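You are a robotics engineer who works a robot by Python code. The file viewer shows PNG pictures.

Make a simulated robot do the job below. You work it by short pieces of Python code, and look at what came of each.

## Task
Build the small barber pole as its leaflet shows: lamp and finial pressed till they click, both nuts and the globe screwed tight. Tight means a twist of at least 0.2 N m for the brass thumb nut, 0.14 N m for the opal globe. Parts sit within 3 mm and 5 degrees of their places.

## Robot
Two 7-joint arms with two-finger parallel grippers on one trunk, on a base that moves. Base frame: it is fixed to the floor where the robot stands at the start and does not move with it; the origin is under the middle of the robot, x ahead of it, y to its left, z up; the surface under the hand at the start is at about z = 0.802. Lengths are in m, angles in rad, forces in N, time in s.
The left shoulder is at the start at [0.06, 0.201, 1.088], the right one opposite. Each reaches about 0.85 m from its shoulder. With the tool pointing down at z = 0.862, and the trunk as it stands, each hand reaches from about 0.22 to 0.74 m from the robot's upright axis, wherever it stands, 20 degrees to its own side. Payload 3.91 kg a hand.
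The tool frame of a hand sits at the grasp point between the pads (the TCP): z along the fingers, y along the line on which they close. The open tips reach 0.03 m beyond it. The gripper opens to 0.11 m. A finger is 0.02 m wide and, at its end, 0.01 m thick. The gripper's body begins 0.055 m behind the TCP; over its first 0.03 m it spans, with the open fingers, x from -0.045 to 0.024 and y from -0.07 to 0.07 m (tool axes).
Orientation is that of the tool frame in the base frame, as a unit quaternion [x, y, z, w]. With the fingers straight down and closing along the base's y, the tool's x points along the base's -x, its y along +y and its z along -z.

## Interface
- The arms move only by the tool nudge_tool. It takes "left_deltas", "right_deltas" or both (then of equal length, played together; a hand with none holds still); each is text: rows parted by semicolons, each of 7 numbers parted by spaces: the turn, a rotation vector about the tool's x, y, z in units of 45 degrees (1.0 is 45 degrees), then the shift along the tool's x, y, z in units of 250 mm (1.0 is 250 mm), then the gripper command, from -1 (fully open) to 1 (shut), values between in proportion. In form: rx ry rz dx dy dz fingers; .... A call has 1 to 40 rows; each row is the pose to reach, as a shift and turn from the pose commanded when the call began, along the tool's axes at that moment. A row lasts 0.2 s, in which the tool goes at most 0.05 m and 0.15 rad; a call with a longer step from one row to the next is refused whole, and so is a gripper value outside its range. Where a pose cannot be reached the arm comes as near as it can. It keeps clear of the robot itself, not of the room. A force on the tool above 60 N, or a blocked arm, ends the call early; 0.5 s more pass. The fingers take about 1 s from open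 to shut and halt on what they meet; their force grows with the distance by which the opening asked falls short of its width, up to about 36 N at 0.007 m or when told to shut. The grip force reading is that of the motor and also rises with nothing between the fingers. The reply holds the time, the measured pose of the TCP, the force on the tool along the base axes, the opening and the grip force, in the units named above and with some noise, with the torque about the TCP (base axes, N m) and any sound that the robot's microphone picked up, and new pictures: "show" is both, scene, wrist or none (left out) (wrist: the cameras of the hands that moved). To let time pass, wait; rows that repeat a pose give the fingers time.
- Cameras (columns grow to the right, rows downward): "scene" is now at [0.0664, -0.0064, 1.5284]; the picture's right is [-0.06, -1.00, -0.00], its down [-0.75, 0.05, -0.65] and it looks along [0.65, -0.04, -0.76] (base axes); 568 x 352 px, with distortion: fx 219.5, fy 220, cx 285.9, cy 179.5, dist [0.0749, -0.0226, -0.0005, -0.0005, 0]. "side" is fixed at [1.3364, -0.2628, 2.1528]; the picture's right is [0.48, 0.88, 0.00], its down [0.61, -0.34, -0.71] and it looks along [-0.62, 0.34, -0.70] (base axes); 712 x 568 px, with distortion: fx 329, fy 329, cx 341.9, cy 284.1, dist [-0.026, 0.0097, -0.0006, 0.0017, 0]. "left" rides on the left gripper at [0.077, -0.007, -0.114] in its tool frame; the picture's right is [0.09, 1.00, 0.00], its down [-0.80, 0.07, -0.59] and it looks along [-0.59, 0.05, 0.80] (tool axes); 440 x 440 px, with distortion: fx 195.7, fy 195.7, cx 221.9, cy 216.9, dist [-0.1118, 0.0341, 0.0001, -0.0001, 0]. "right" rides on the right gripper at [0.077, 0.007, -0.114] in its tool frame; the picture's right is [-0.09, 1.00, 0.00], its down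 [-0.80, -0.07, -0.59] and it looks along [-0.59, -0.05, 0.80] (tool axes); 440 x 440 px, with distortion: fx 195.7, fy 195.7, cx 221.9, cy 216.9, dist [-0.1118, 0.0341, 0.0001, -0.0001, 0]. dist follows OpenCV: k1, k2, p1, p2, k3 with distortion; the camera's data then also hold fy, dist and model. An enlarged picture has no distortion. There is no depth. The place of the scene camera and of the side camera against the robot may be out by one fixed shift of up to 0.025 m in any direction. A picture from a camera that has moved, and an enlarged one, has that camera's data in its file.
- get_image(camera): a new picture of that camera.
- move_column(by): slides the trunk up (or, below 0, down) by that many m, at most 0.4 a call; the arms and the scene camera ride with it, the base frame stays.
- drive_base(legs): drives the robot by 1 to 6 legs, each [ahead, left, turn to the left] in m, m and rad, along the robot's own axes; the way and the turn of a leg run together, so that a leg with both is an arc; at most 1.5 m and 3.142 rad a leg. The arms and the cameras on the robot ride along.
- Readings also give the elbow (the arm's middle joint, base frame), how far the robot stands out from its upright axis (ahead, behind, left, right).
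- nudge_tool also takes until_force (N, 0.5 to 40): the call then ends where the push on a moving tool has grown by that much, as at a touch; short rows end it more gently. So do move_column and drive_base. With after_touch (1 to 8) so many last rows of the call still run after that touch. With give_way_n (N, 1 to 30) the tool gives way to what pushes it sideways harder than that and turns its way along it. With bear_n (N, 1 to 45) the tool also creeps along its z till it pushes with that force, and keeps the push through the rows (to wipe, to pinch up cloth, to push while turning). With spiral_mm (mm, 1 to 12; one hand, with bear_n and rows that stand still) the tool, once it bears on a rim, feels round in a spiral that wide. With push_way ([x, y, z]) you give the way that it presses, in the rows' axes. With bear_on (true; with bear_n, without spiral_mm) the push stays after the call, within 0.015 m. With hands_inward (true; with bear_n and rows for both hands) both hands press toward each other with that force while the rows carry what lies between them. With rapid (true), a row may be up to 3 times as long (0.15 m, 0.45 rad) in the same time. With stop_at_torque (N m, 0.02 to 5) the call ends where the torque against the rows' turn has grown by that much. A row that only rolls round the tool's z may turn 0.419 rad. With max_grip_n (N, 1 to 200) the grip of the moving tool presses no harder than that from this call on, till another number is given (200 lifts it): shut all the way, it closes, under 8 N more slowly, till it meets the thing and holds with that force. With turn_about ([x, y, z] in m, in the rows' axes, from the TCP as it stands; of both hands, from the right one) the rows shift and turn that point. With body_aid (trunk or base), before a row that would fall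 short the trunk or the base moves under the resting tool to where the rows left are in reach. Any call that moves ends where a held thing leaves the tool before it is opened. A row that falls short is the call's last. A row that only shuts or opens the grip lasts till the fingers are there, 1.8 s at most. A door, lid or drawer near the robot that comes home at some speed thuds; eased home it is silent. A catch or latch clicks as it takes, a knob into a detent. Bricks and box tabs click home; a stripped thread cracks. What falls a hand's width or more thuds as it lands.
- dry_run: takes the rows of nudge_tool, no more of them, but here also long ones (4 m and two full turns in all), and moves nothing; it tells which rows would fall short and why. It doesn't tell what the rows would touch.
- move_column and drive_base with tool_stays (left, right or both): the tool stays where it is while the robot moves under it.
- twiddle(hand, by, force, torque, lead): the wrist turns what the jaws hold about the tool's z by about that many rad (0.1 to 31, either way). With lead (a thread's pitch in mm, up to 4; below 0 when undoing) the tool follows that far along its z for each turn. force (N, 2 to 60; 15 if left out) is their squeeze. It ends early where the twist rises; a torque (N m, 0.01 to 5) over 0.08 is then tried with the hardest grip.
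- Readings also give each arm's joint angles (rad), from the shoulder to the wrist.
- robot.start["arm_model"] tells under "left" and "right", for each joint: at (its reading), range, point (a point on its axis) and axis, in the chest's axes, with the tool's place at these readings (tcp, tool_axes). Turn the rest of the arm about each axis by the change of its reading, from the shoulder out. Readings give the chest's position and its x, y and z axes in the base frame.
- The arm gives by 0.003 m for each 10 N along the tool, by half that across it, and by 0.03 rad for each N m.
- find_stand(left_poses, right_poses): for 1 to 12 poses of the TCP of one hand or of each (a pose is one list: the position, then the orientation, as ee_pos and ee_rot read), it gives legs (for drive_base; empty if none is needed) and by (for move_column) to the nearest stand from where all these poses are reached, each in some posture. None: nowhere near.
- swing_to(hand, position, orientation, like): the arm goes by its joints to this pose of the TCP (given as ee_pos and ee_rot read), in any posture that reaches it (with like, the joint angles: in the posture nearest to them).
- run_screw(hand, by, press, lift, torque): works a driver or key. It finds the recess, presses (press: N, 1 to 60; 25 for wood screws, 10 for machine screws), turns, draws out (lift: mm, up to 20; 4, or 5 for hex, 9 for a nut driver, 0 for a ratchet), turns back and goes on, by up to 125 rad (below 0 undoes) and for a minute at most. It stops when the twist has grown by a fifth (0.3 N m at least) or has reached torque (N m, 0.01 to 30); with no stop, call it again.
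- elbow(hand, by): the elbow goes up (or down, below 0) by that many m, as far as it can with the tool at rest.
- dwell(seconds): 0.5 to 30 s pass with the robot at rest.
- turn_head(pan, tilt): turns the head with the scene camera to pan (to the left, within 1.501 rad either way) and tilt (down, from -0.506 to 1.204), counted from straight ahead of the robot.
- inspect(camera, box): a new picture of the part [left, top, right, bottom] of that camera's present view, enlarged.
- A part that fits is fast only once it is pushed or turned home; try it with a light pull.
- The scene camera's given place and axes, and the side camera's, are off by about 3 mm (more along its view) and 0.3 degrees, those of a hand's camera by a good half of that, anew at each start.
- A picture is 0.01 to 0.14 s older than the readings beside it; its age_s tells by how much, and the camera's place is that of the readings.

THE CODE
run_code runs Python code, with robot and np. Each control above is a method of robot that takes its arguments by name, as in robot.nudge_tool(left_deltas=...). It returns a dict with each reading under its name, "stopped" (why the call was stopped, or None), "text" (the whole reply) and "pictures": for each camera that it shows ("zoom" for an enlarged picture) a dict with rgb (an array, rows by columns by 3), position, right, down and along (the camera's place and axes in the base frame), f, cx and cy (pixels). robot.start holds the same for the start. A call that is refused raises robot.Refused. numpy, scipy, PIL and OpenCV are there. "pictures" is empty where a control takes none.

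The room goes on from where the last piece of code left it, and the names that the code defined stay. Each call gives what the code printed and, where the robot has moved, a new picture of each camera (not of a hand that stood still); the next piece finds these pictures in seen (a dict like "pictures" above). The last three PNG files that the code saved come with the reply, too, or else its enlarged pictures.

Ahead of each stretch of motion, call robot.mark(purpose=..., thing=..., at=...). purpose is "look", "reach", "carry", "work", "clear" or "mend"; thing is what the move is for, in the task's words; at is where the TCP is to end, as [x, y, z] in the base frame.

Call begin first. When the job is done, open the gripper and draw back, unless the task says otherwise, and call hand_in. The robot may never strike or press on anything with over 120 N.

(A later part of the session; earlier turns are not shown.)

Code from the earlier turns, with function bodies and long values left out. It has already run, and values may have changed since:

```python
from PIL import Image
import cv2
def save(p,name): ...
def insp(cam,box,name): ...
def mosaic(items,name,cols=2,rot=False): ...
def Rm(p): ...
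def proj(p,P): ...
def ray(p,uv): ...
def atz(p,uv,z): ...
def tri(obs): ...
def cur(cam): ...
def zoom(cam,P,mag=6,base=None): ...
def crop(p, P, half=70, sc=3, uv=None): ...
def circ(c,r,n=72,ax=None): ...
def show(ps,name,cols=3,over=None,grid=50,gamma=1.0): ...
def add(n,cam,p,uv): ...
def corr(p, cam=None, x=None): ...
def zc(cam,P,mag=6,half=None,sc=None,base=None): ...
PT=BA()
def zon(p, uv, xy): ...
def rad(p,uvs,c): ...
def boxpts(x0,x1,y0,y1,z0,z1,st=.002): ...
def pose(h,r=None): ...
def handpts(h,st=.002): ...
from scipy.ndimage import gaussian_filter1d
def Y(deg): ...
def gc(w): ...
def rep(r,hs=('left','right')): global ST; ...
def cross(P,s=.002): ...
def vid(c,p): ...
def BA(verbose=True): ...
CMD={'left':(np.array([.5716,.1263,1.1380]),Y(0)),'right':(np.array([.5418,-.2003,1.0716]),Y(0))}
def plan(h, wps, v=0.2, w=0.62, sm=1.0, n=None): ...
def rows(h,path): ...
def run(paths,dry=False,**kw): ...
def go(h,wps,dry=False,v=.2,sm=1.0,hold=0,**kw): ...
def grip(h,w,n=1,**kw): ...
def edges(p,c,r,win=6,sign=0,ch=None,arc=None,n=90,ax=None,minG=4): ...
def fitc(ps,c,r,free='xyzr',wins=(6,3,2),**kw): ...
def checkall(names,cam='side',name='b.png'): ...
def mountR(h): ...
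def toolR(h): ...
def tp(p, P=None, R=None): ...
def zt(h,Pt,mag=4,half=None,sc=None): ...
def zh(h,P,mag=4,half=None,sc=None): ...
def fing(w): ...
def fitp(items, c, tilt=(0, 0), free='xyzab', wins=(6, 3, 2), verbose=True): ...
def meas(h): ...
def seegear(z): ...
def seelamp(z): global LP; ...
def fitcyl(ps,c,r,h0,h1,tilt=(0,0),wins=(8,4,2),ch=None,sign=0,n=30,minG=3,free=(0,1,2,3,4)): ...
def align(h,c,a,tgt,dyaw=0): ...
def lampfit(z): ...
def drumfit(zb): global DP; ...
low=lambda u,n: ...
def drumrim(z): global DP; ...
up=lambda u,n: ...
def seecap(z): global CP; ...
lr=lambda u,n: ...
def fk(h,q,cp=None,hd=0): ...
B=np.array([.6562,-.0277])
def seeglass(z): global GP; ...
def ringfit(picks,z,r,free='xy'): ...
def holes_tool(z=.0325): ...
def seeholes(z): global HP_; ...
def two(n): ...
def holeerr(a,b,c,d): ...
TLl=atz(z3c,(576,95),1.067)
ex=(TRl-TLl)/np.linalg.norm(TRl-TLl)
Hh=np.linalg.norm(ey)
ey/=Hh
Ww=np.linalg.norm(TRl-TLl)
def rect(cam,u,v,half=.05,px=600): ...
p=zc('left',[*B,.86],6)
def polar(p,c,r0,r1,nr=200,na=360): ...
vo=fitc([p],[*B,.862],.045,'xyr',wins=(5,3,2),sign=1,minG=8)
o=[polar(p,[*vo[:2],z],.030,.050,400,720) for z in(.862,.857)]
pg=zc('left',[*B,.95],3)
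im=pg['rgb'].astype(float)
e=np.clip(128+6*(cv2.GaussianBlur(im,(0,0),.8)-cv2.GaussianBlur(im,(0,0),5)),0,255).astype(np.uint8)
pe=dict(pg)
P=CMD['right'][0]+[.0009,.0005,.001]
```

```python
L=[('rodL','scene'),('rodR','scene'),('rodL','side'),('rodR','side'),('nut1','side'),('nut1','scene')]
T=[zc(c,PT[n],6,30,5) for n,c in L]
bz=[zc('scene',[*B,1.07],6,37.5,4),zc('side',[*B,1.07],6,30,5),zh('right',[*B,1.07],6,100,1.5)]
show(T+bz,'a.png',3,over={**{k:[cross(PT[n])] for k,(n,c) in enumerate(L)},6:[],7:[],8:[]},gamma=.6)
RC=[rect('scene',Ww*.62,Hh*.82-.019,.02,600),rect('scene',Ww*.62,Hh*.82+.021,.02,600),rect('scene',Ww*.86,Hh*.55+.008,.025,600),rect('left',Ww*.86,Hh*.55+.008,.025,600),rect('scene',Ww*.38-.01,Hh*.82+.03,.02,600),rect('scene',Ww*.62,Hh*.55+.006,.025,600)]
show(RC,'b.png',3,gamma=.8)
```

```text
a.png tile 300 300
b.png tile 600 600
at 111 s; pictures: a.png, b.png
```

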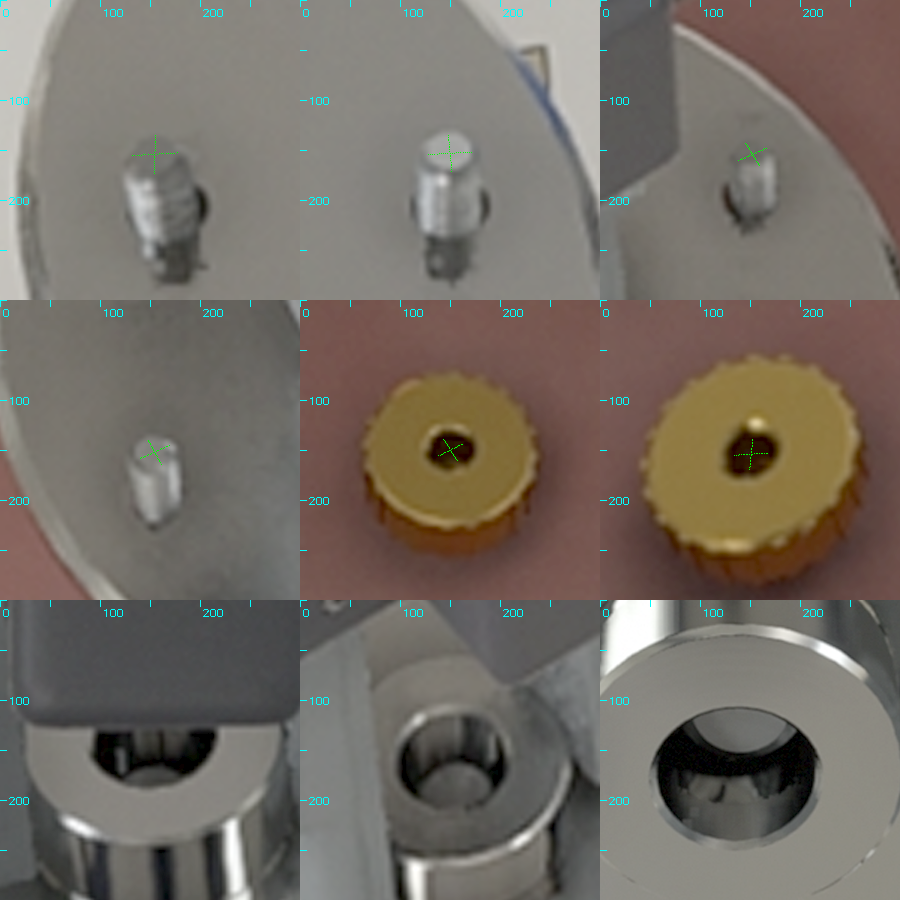

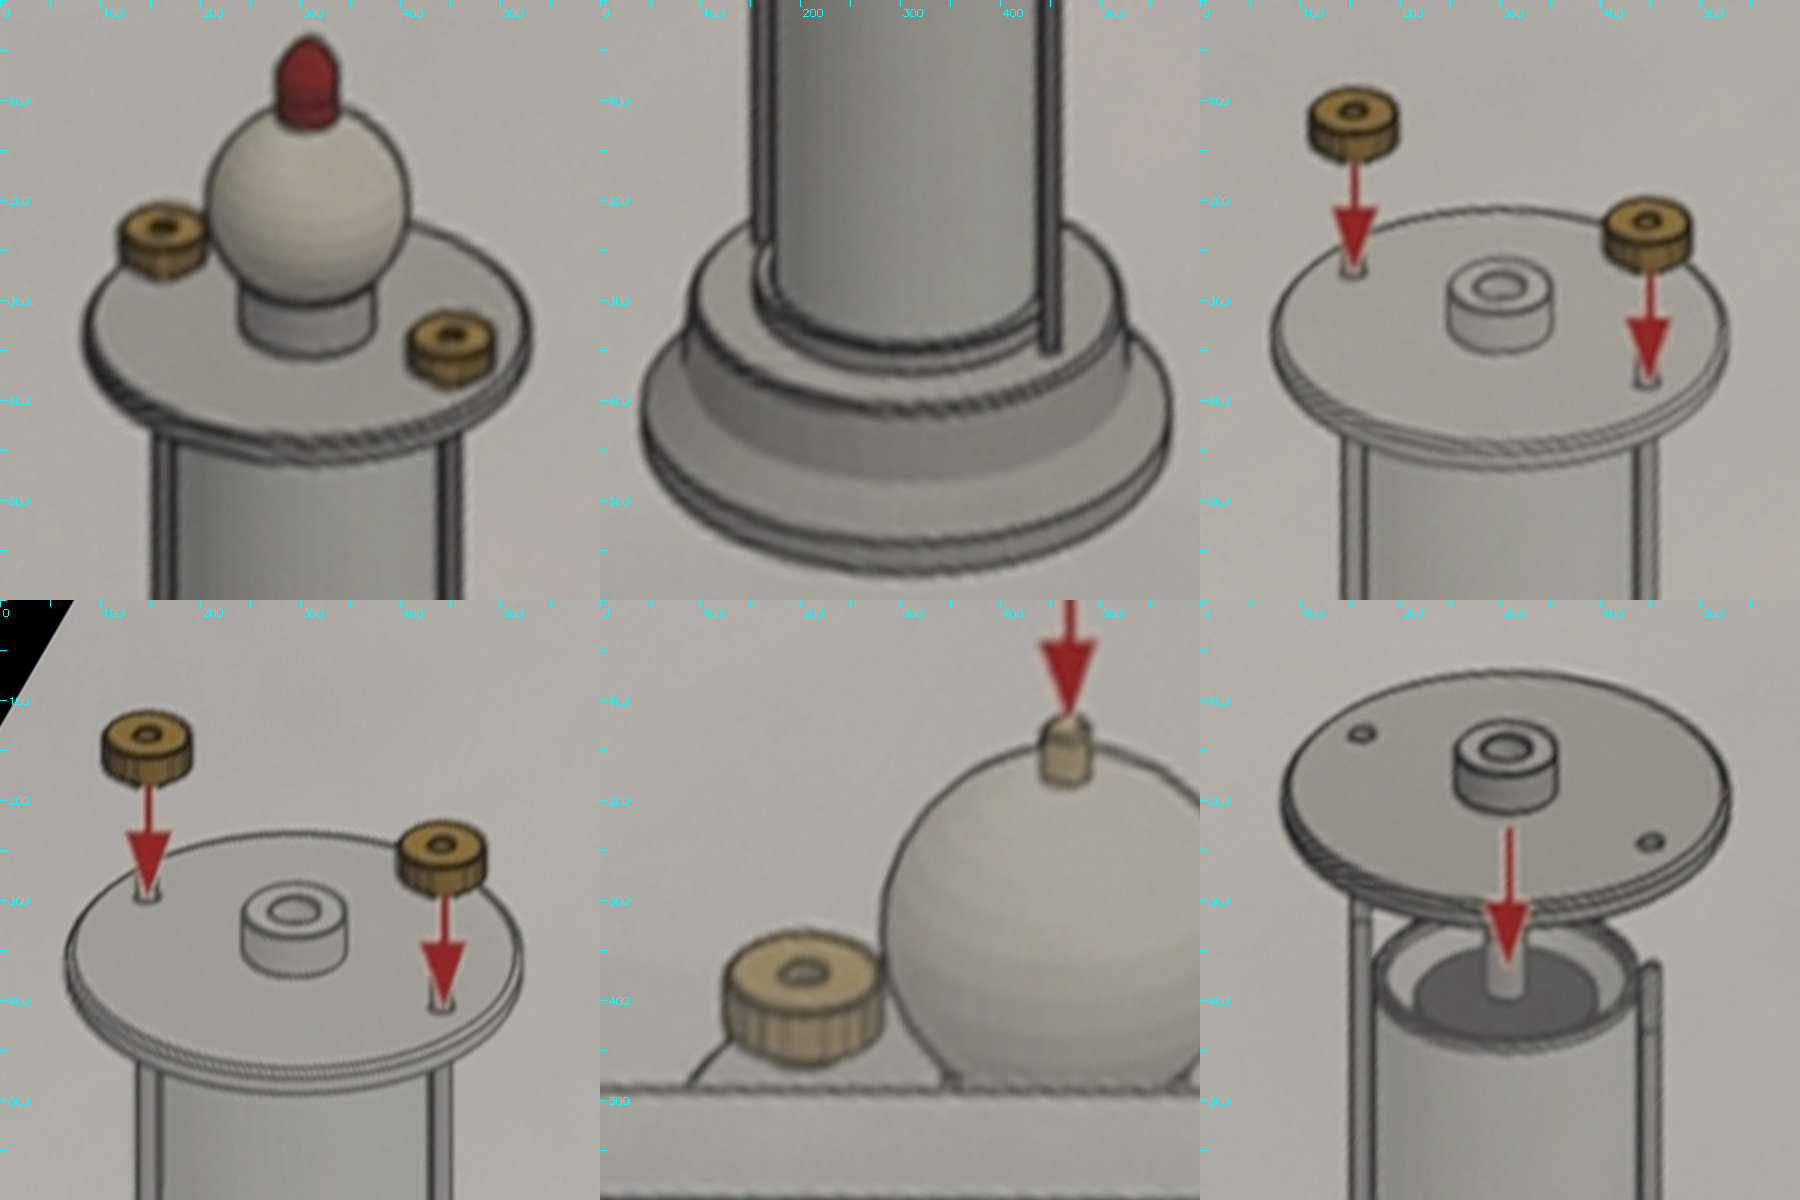

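```python
from scipy.signal import find_peaks
def rect2(cam,u,v,half=.05,px=1500,nav=4):
    c=TLl+ex*u+ey*v; s=np.linspace(-half,half,px); UU,VV=np.meshgrid(s,s); X=c+UU.reshape(-1,1)*ex+VV.reshape(-1,1)*ey; acc=0
    for k in range(nav):
        p=zc(cam,c,9+k*.5); m=proj(p,X).astype(np.float32); acc=acc+cv2.remap(p['rgb'].astype(np.float32),m[:,0].reshape(px,px),m[:,1].reshape(px,px),cv2.INTER_CUBIC)
    return acc/nav
I={k:rect2('scene',Ww*a,Hh*b) for k,(a,b) in dict(fin=(.62,.82),s4=(.86,.28),s7=(.62,.55),s6=(.38,.55),s8=(.86,.55)).items()}
def dark(im,col=None,row=None,w=4,prom=5):
    g=im.mean(2); f=g[:,col-w:col+w+1].mean(1) if col is not None else g[row-w:row+w+1].mean(0)
    f=gaussian_filter1d(f,1); return find_peaks(-f,prominence=prom)[0]
print('fin col centre',dark(I['fin'],757)); print('fin rodR col',dark(I['fin'],900,w=2)); print('fin nutL col',dark(I['fin'],613,w=2)); print('fin rows',dark(I['fin'],row=495),dark(I['fin'],row=1062),dark(I['fin'],row=1180),dark(I['fin'],row=800))
print('s4 centre',dark(I['s4'],752)); print('s4 rodR',dark(I['s4'],883,w=2),'rodL',dark(I['s4'],621,w=2)); print('s4 rows',dark(I['s4'],row=600),dark(I['s4'],row=1010))
print('s6 centre',dark(I['s6'],764)); print('s6 rodR',dark(I['s6'],889,w=2)); print('s6 rows',dark(I['s6'],row=405),dark(I['s6'],row=1110))
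print('s7 centre',dark(I['s7'],757)); print('s7 rodR',dark(I['s7'],937,w=2),'L',dark(I['s7'],577,w=2)); print('s7 rows',dark(I['s7'],row=705),dark(I['s7'],row=940))
print('s8 centre',dark(I['s8'],748)); print('s8 R',dark(I['s8'],933,w=2))
def arrow(im,c):
    f=(im[:,c-6:c+7,0]-im[:,c-6:c+7,1]).max(1); k=np.where(f>.5*f.max())[0]; return k.min(),k.max()
print('arrows',arrow(I['s7'],760),arrow(I['s6'],767),arrow(I['s8'],937))
Image.fromarray(np.hstack([I[k][150:1400,450:1070] for k in('fin','s6','s7')]).clip(0,255).astype(np.uint8)).save('a.png')
print('plate top now',tri([(HP_['rodL','scene'],(155,151)),(HP_['rodL','side'],(146,156))]),tri([(bz[0],(154,138)),(bz[1],(154,159))]))
```

```text
fin col centre [  79  101  123  209  270  290  471  521  610  629 1115 1137 1175 1309 1336 1397 1473]
fin rodR col [  80  102  159  407  434  480  499  525  551  585  605 1113 1147 1287 1314 1398 1482]
fin nutL col [  79  100  327  374  392  416  443  547  583  602 1008 1070 1147 1207 1287 1313 1374 1397]
fin rows [ 14 298 536 692 820 863 901 937 974] [ 13 542 607 627 889 905 966] [  13  183  492  567  708  743  774 1016 1163] [ 14 346 604 620 890 905]
s4 centre [ 254  338  440  547  652  698  774  801  847  890  925  952  976 1009 1131 1157 1206 1228]
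s4 rodR [ 402  462  953  986 1111 1136 1207 1228] rodL [ 303  365  856  913  983 1111 1136 1207 1228]
s4 rows [  9 579 612 626 672 755 829 874 887] [  8 476 511 577 724 753 788 988]
s6 centre [ 346  434  461  676  760  924  949 1026 1051 1074 1106 1221 1245 1295 1316]
s6 rodR [ 533  561  587 1052 1083 1203 1226 1295 1316]
s6 rows [  4  25 658 873] [  3  24 539 603 748 991]
s7 centre [   3   25  555  614  633  662  682  728  890  967 1010 1298 1320 1428 1490]
s7 rodR [   3  520  592  758  772  806  819  836  918 1001 1298 1321] L [ 591  622  637  818  835  864 1297 1320]
s7 rows [  15  483  699  817 1032] [ 15 564 592 653 727 785 861 922 947]
s8 centre [   7  621  757  819  837  868  887  935 1052 1080 1304 1326 1453]
s8 R [   7  746  764  778  800  830  943  979 1013 1027 1047 1303 1326 1351 1458]
arrows (np.int64(754), np.int64(1480)) (np.int64(675), np.int64(790)) (np.int64(841), np.int64(962))
plate top now (array([0.6487, 0.0233, 1.0571]), [0.2, 0.2]) (array([ 0.6577, -0.0279,  1.0702]), [0.0, 0.0])
at 111 s; pictures: a.png
```

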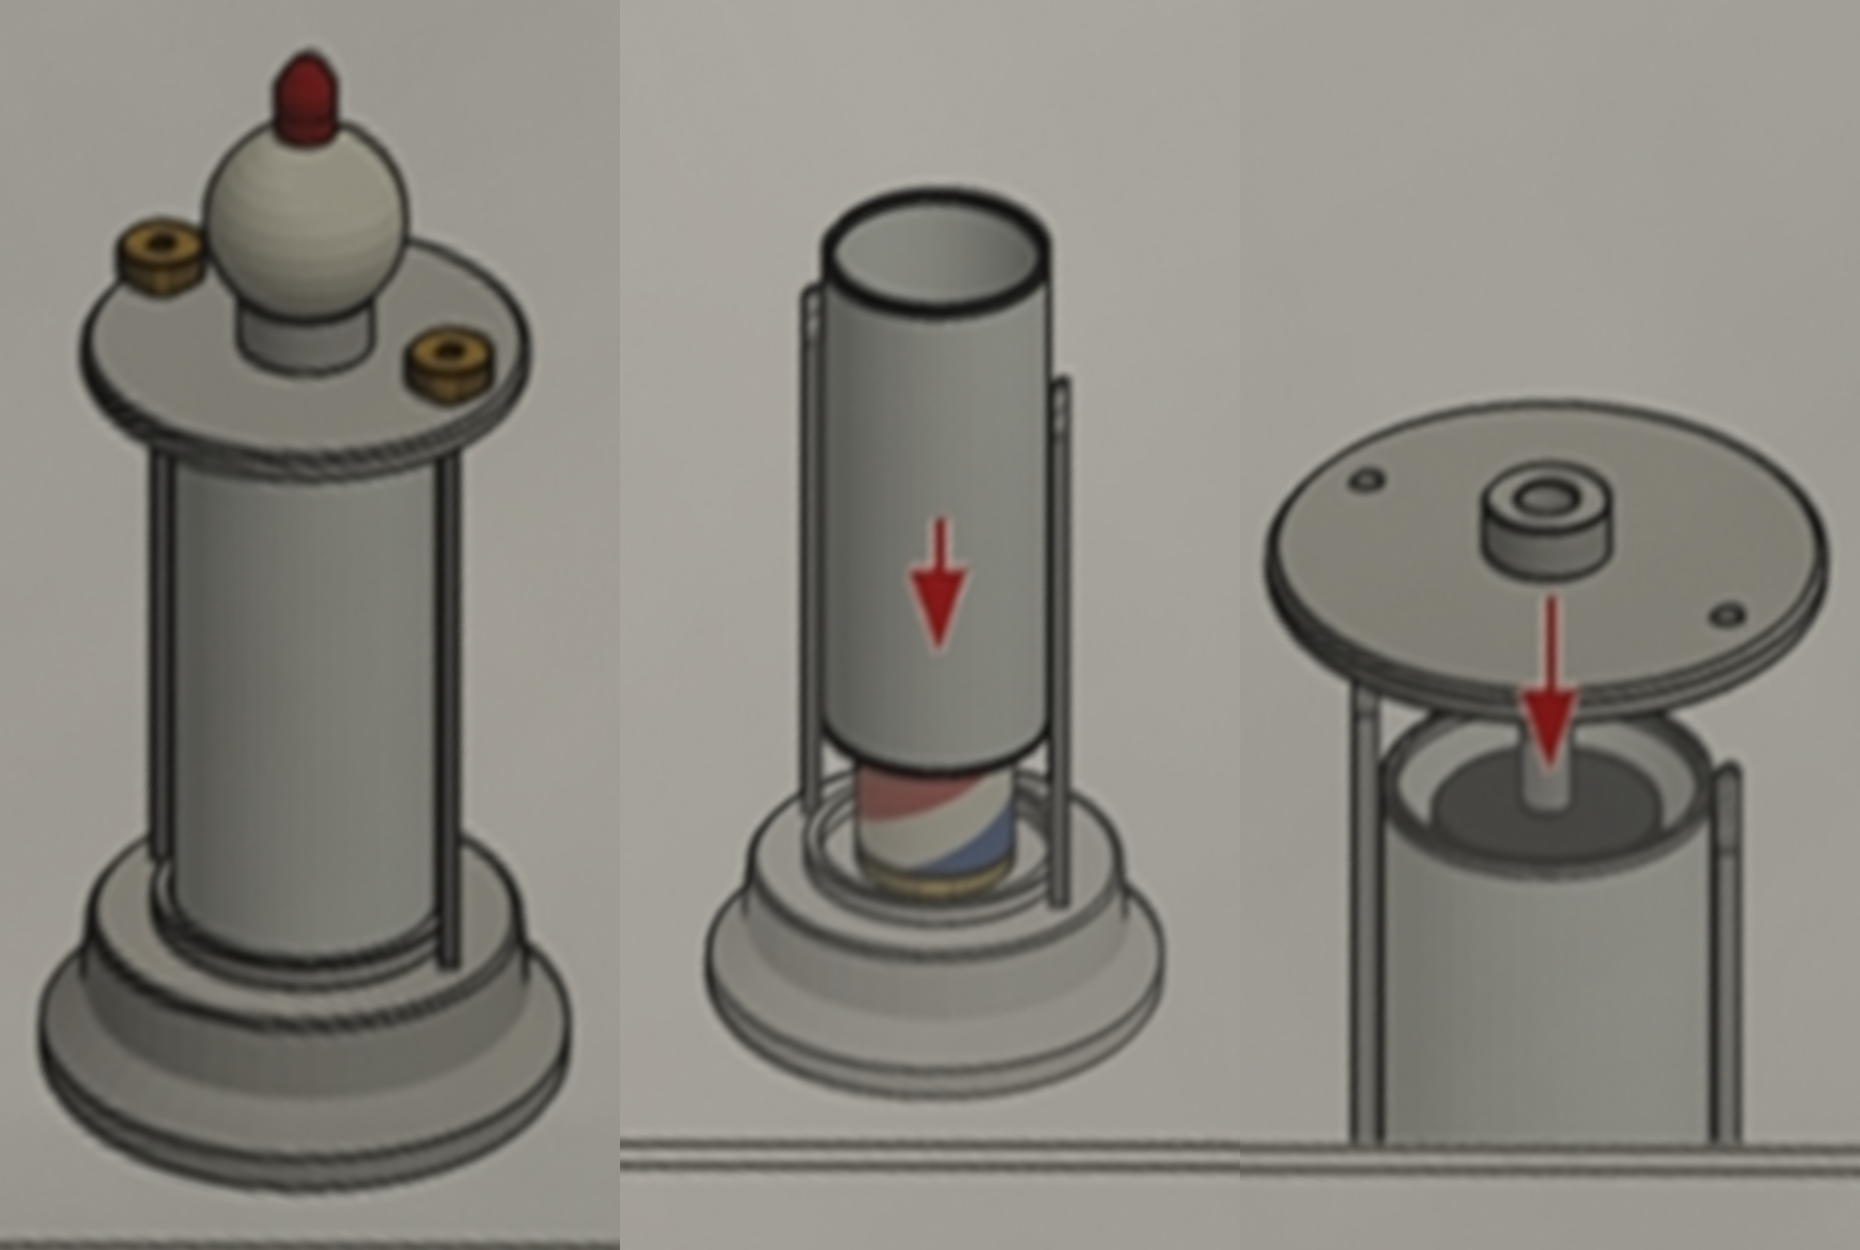

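```python
I['s10']=rect2('scene',Ww*.38,Hh*.82); I['s2']=rect2('scene',Ww*.38,Hh*.28); I['s3']=rect2('scene',Ww*.62,Hh*.28); I['s5']=rect2('scene',Ww*.14,Hh*.55); I['s1']=rect2('scene',Ww*.14,Hh*.28)
def arrow2(im,c,v0,v1):
    red=im[v0:v1,c-45:c+46,0]-im[v0:v1,c-45:c+46,1]; red=np.clip(red-np.median(red),0,None); f=red.sum(1)/np.percentile(red,99.5)
    d=gaussian_filter1d(f,1.5,order=1); hb=int(np.argmax(d)); st=int(np.argmax(d[:hb-15]))
    k=np.arange(hb+15,hb+55); a,b=np.polyfit(k,f[k],1); return dict(start=st+v0,head=hb+v0,tip=round(-b/a+v0,1),w=round(a*hb+b,1))
print('s6',arrow2(I['s6'],768,640,830)); print('s7',arrow2(I['s7'],760,720,950)); print('s8R',arrow2(I['s8'],936,815,1000),'s8L',arrow2(I['s8'],568,680,870))
print('s8 L',dark(I['s8'],565,w=2),'rows',dark(I['s8'],row=915),dark(I['s8'],row=1200))
print('s7 off-centre',[ (c,list(dark(I['s7'],c,w=3,prom=2))) for c in (700,815)])
Image.fromarray(np.hstack([I[k][150:1350,420:1100] for k in('s1','s5','s8')]).clip(0,255).astype(np.uint8)).save('a.png')
```

```text
s6 {'start': 670, 'head': 718, 'tip': np.float64(800.4), 'w': np.float64(58.3)}
s7 {'start': 747, 'head': 839, 'tip': np.float64(920.8), 'w': np.float64(58.0)}
s8R {'start': 838, 'head': 891, 'tip': np.float64(972.0), 'w': np.float64(57.1)} s8L {'start': 702, 'head': 753, 'tip': np.float64(836.4), 'w': np.float64(56.6)}
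s8 L [   6  582  608  626  640  662  693  807  841 1025 1045 1302 1325] rows [   6  466  692  807  945 1024 1496] [   6  553  579  918  941 1495]
s7 off-centre [(700, [np.int64(2), np.int64(67), np.int64(473), np.int64(558), np.int64(591), np.int64(638), np.int64(664), np.int64(706), np.int64(816), np.int64(851), np.int64(867), np.int64(909), np.int64(1005), np.int64(1149), np.int64(1298), np.int64(1320), np.int64(1388)]), (815, [np.int64(3), np.int64(333), np.int64(558), np.int64(581), np.int64(639), np.int64(663), np.int64(707), np.int64(814), np.int64(839), np.int64(850), np.int64(868), np.int64(909), np.int64(1005), np.int64(1276), np.int64(1299), np.int64(1320), np.int64(1471)])]
at 111 s; pictures: none, as the robot has not moved
```

```python
n1=PT['nut1']
robot.mark(purpose='reach',thing='brass thumb nut',at=[*n1[:2],.838])
wp=[([*n1[:2],1.05],Y(-50),.046),([*n1[:2],.945],Y(-65),.046)]
go('left',wp,dry=True); go('left',wp,v=.14)
b=corr(cur('left'),'left'); print(proj(b,[[*B,1.045]]))
show([zc('left',[*B,1.035],3,220,2)],'a.png',gamma=.7)
```

```text
9 rows: every row is in reach
t 113.4 stopped: None
  left [0.6972 0.131  0.9435] yaw,ty,tx [-65.35   0.41  -0.42] F [0.3, -0.1, -0.2] T [0.0, 0.01, 0.04] w 0.0469 gf 0.1
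  >> left joints allow a turn about the tool's z of: [2.793, -4.712]
  meas-cmd mm left [-0.8  0.8 -0.9]
[[ 65.6007 422.4793]]
a.png tile 880 880
at 113 s; pictures: scene, left, side, a.png
```

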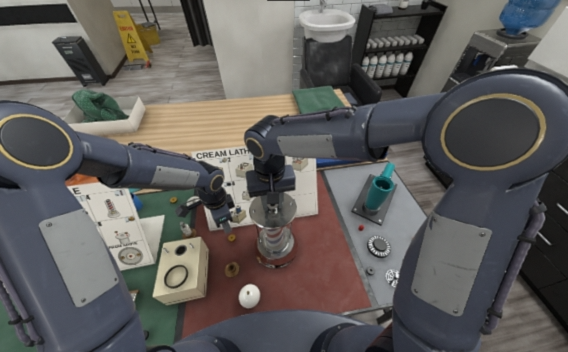

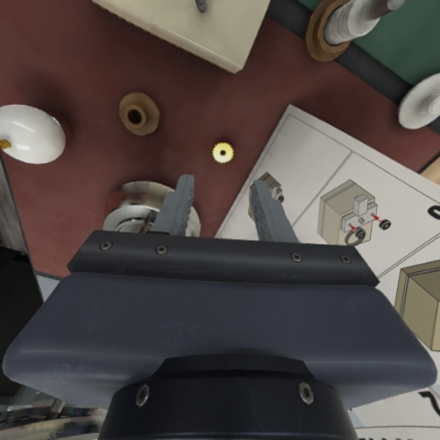

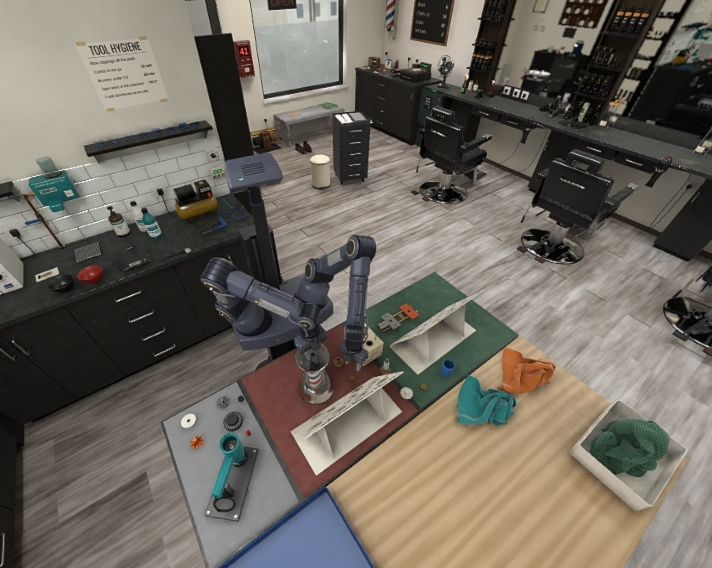

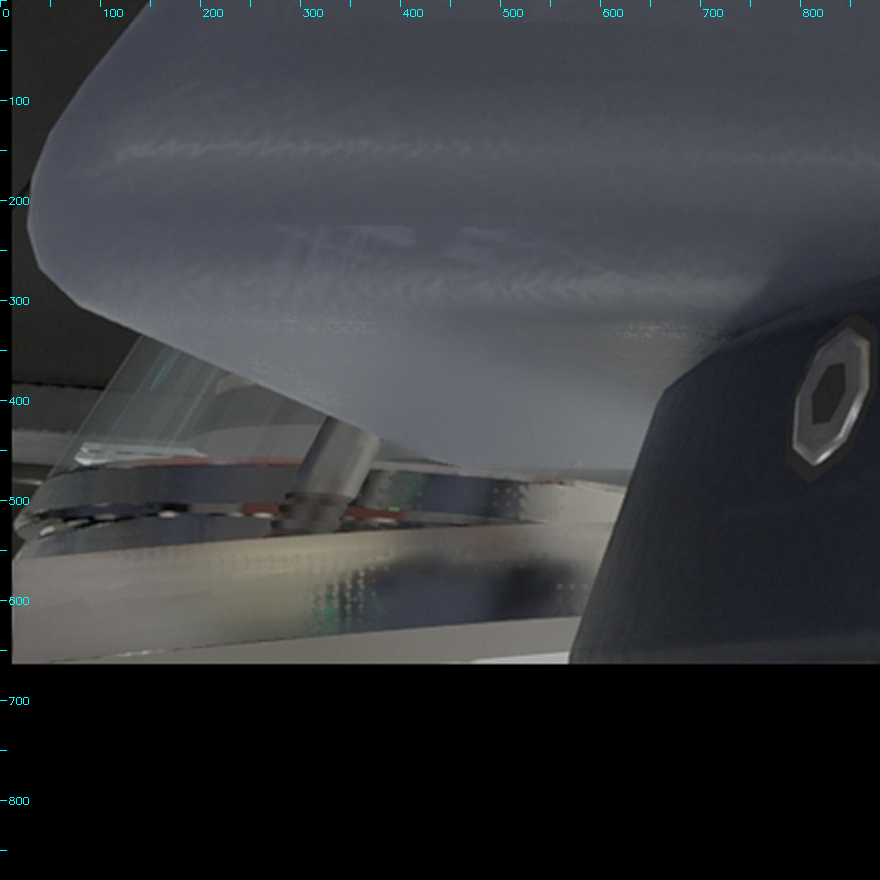

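```python
def under(name='a.png',gamma=.7):
    tiles=[]
    for box in([0,385,60,440],[45,385,110,440]):
        for k in range(3):
            p=robot.inspect(camera='left',box=box)['pictures']['zoom']; tiles.append(corr(p,'left'))
    o=tiles[0]['position']; al=np.array([*(B-o[:2]),0]); D=np.linalg.norm(al); al/=D
    V={'position':o,'along':al,'down':np.array([0,0,-1.]),'right':np.cross([0,0,-1.],al),'f':D*12000,'cx':500,'cy':30}
    uu,vv=np.meshgrid(np.arange(1200),np.arange(500)); d=np.c_[(uu.ravel()-V['cx'])/V['f'],(vv.ravel()-V['cy'])/V['f'],np.ones(uu.size)]@Rm(V)
    acc=0;wt=0
    for p in tiles:
        m=proj(p,o+d).astype(np.float32); mx,my=m[:,0].reshape(uu.shape),m[:,1].reshape(uu.shape)
        acc=acc+cv2.remap(p['rgb'].astype(np.float32),mx,my,cv2.INTER_LINEAR); wt=wt+cv2.remap(np.ones(p['rgb'].shape,np.float32),mx,my,cv2.INTER_LINEAR)
    V['rgb']=(acc/np.maximum(wt,.2)).clip(0,255).astype(np.uint8)
    print('cam',o,'D',D); show([V],name,gamma=gamma); return V
V=under()
```

```text
cam [0.6562 0.1998 1.0599] D 0.2274722372549997
a.png tile 1200 500
at 113 s; pictures: a.png
```

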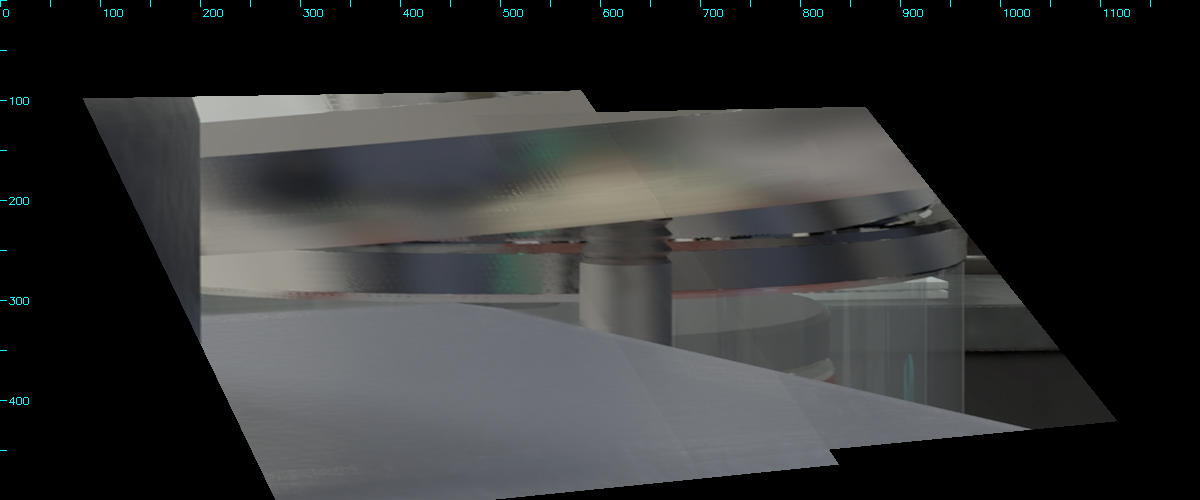

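```python
def platepose(c0,t0):
    ps=[zc('scene',c0,5),zc('side',c0,6)]
    c,a=fitp([(p,.063,0,dict(n=180,minG=2)) for p in ps],c0,t0,wins=(5,3,2),free='xyzab')
    return ps,c,a
pz=zt('right',[0,0,.03],2.3)
ct,at=fitp([(pz,.063,0,dict(n=180,minG=2)),(zt('right',[0,0,.02],6),.0071,-.013,dict(sign=1))],[.0005,0,.0325],(.08,0),wins=(8,4,2))
print('normal from hand cam',-toolR('right').apply(at))
pp,c,a=platepose([*B,1.057],(.085,.01))
show([crop(p,c,150,2) for p in pp]+[pz],'a.png',over={0:[circ(c,.063,200,a)],1:[circ(c,.063,200,a)],2:[circ(ct,.063,200,at),circ(ct-.013*at,.0071,72,at)]},gamma=.7)
```

```text
pose [ 0.0022 -0.      0.0316] tilt deg [ 5.29 -0.29] dr 0.0000 res 0.10 [151, 90]
normal from hand cam [0.0912 0.0168 0.9957]
  pose [ 0.656  -0.0267  1.055 ] tilt deg [ 5.91 -2.27] dr 0.0000 res 0.30 [121, 135]
a.png tile 600 600
at 113 s; pictures: a.png
```

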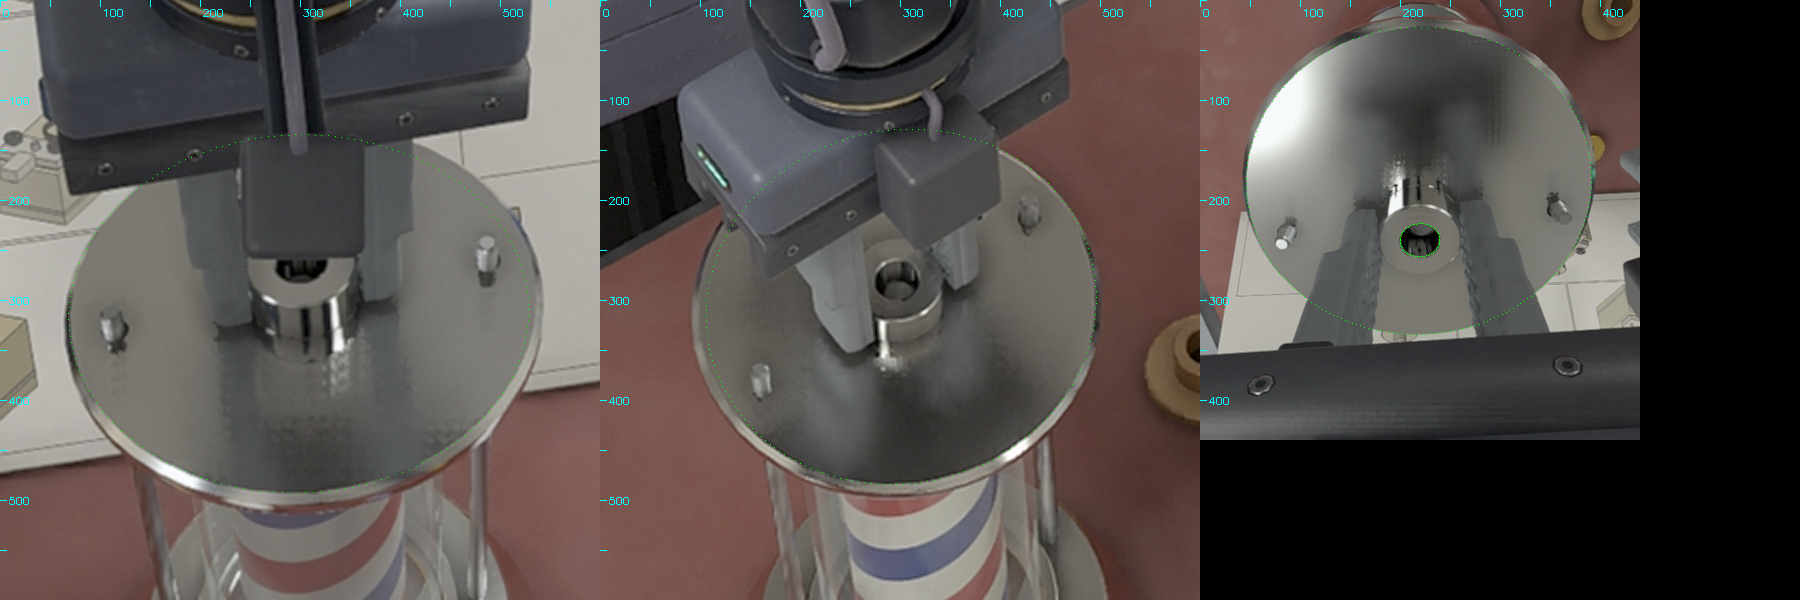

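```python
n=-toolR('right').apply(at); n=np.array([.0925,.0140,.9956])
P0=CMD['right'][0]; c=P0+CMD['right'][1].apply([.0012,0,.036])
P,R=align('right',c,n,c+[.0004,.0002,.004])
robot.mark(purpose='mend',thing='top plate',at=list(P-[0,0,.008]))
go('right',[(P,R,None,.008)],hold=2)
V=under()
show([zt('right',[0,y,.03],6,75,2) for y in(-.052,.052)],'b.png',gamma=.7)
```

```text
t 115.1 stopped: None
  right [ 0.655  -0.0284  1.0938] yaw,ty,tx [ 8.3  -5.12  0.72] F [0.0, -0.4, -2.1] T [0.01, 0.01, -0.01] w 0.0295 gf 35.8
  >> left_mean force: [-0.22, 0.01, 0.0]
  >> right_mean force: [0.12, -0.24, -1.79]
  >> right joints allow a turn about the tool's z of: [3.491, -4.189]
  meas-cmd mm right [-1.   0.9 -0.4]
cam [0.6564 0.2001 1.0607] D 0.22777176833781476
a.png tile 1200 500
b.png tile 300 300
at 115 s; pictures: scene, right, side, a.png, b.png
```

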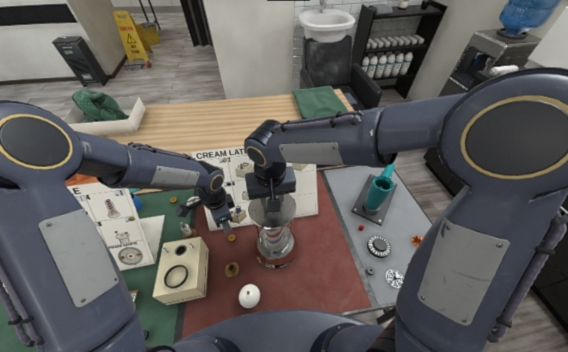

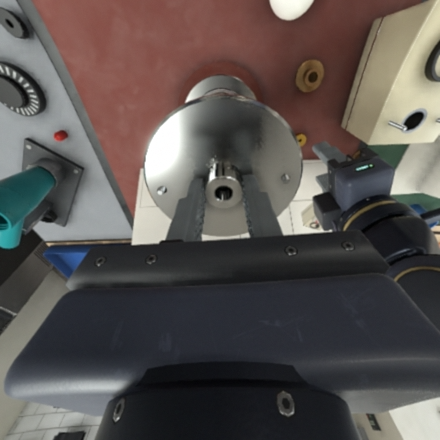

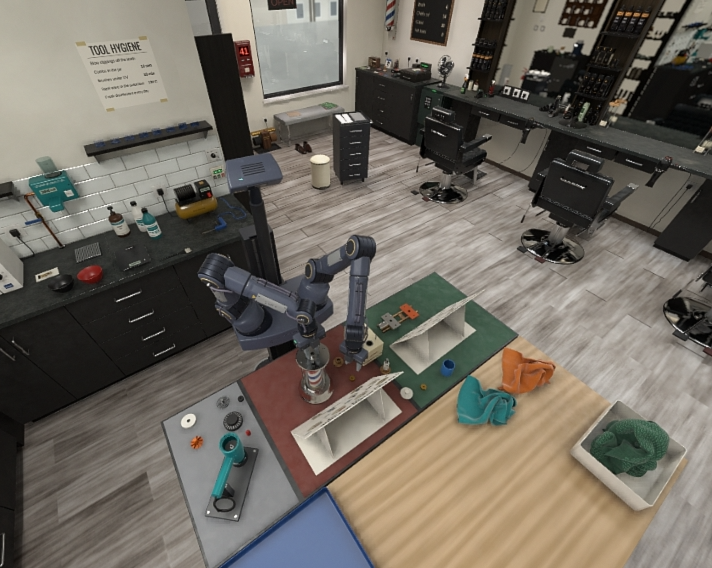

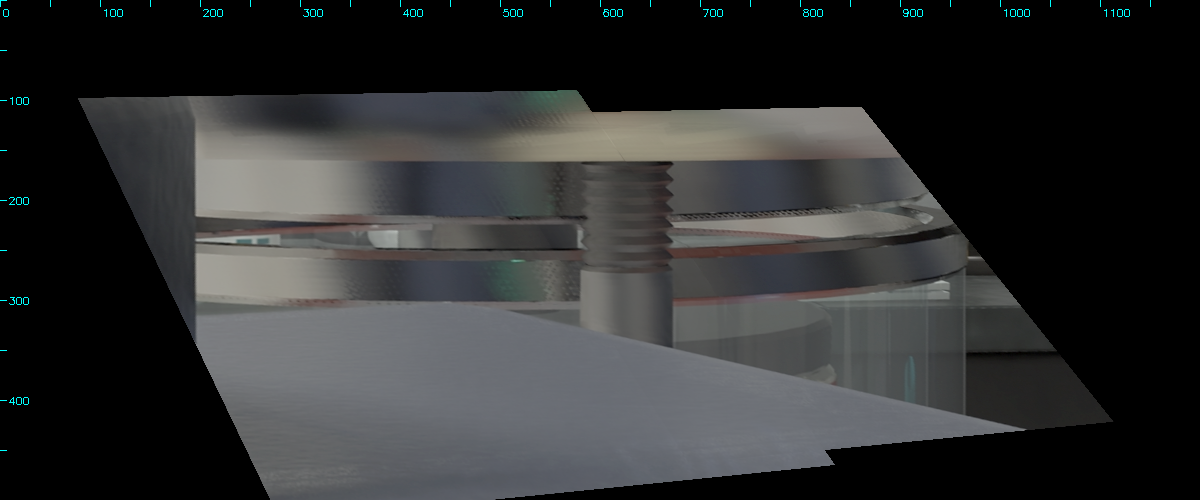

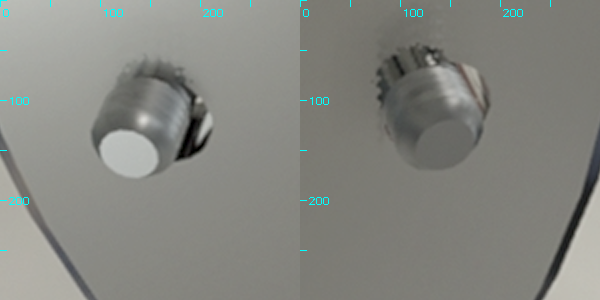

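```python
P=CMD['right'][0]+[.0005,-.0004,0]
go('right',[(P,None,None,.003),(P-[0,0,.011],)],v=.007,until_force=5)
V=under()
show([zt('right',[0,y,.03],6,75,2) for y in(-.052,.052)],'b.png',gamma=.7)
```

```text
t 117.7 stopped: stopped in row 10 (right hand): the force on the tool changed by as much as was asked; the commanded pose now lies on the row's line, as far along as the tool got
  right [ 0.6553 -0.0286  1.0843] yaw,ty,tx [ 8.07 -5.36  0.61] F [0.3, 0.0, -1.9] T [0.02, 0.02, 0.01] w 0.0295 gf 36.0
  >> right joints allow a turn about the tool's z of: [3.491, -4.189]
  >> stopped in row 10 (right hand): the force on the tool changed by as much as was asked; the commanded pose now lies on the row's line, as far along as the tool got
  resync right [ 0.6554 -0.0286  1.0855]
cam [0.6564 0.1999 1.0608] D 0.2275717953190675
a.png tile 1200 500
b.png tile 300 300
at 118 s; pictures: scene, right, side, a.png, b.png
```

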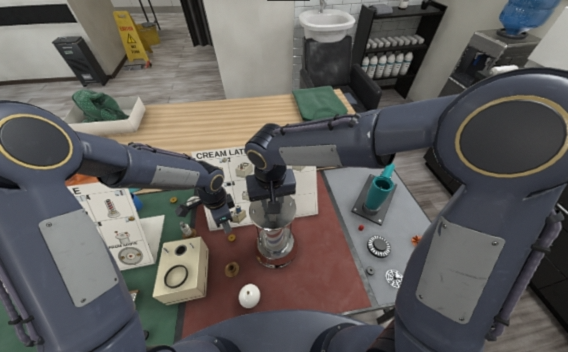

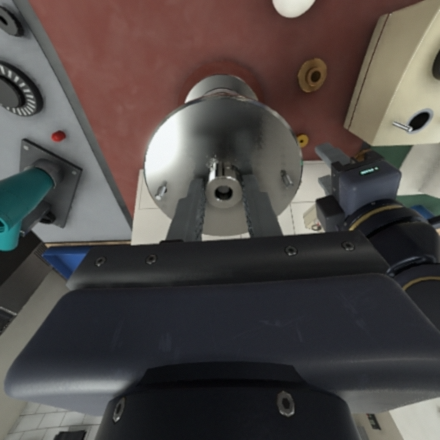

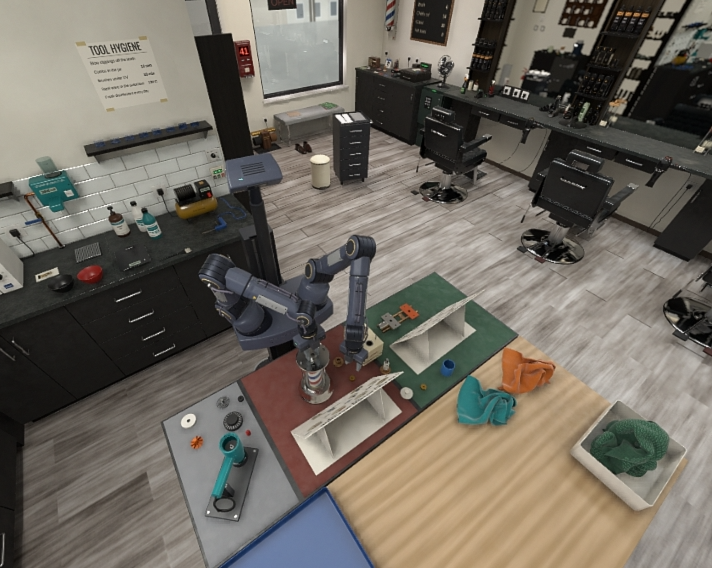

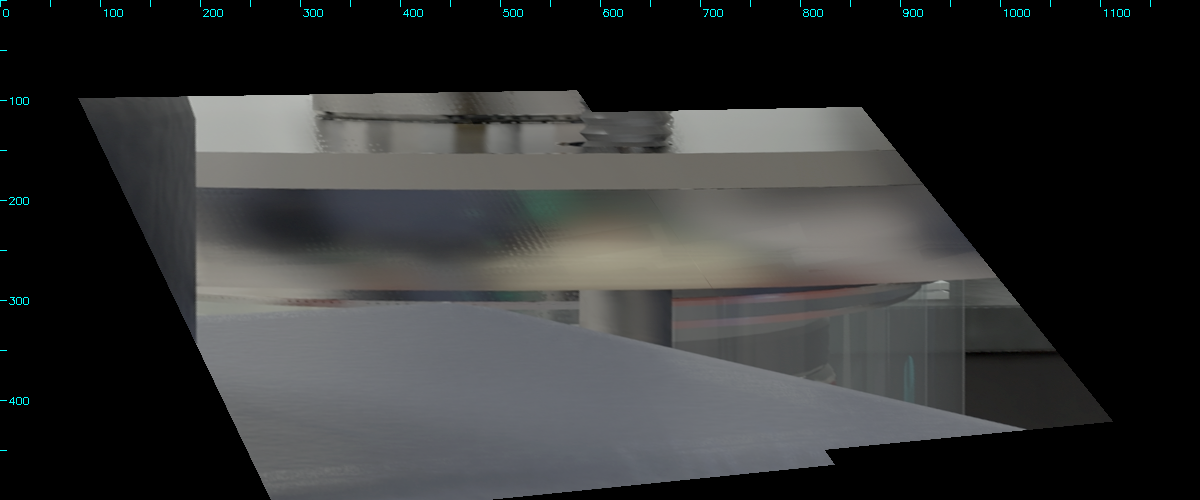

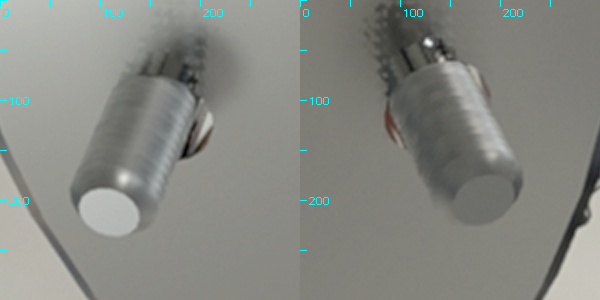

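```python
def nutfit(h,c,tool=False,wins=(16,6,3)):
    p=(zt if tool else zh)(h,c,6)
    im=p['rgb'].astype(float); 
    v=fitc([p],c,.0033,'xyr',wins=wins,sign=1,ch=[1,1,-.5]); return v,p
p=zh('left',n1,6); im=p['rgb'].astype(int); m=(im[:,:,1]>150)&(im[:,:,0]>150); ys,xs=np.nonzero(m); c0=atz(p,(xs.mean(),ys.mean()),n1[2]); print(c0)
v,p=nutfit('left',c0,wins=(8,4,2))
P=CMD['right'][0]
robot.mark(purpose='clear',thing='top plate',at=[.60,-.25,1.13])
grip('right',.046)
pr=plan('right',[(P+[-.003,0,.045],None,None,.1),([.63,-.12,1.14],Y(10)),([.60,-.25,1.13],Y(10),.046)])
assert np.linalg.norm(v[:2]-n1[:2])<.005
pl=plan('left',[([*v[:2],.862],Y(-35),.044)],v=.08)
run({'right':pr,'left':pl+[pl[-1]]})
v,p=nutfit('left',v[:3])
q=np.array([*B,1.055])
show([p,zc('scene',q,6,146,1.5),zc('side',q,6,110,2)],'a.png',over=[circ(v[:3],v[3]),circ(v[:3],.0125),circ([*B,1.0525],.063,200)])
```

```text
[0.6978 0.1299 0.8195]
  fit [0.6981 0.1296 0.8195 0.0039] med res mm 0.00 [90]
t 118.4 stopped: None
  right [ 0.6555 -0.0291  1.0848] yaw,ty,tx [ 8.07 -5.36  0.61] F [0.2, 0.6, 1.1] T [0.0, -0.01, -0.04] w 0.0462 gf 0.0
  >> left_mean force: [-0.01, -0.14, -0.22]
  >> right_mean force: [-0.25, 0.31, -0.42]
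  >> right joints allow a turn about the tool's z of: [3.491, -4.189]
  meas-cmd mm right [ 0.6 -0.7  0.3]
t 121.4 stopped: None
  right [ 0.5996 -0.2521  1.1311] yaw,ty,tx [ 9.87 -0.1   0.12] F [0.4, 0.6, 0.6] T [-0.01, -0.01, -0.01] w 0.0462 gf 0.1
  left [0.6973 0.1293 0.8631] yaw,ty,tx [-35.27   0.32  -0.26] F [1.0, -0.4, 0.0] T [-0.05, -0.01, 0.03] w 0.0439 gf 0.1
  >> left joints allow a turn about the tool's z of: [3.491, -4.363]
  >> right joints allow a turn about the tool's z of: [2.793, -3.142]
  meas-cmd mm right [-0.  -2.3  1.2]
  meas-cmd mm left [-0.9  0.1  0.5]
  fit [0.6975 0.1309 0.8195 0.0039] med res mm 0.01 [87]
a.png tile 440 440
at 121 s; pictures: scene, right, left, side, a.png
```

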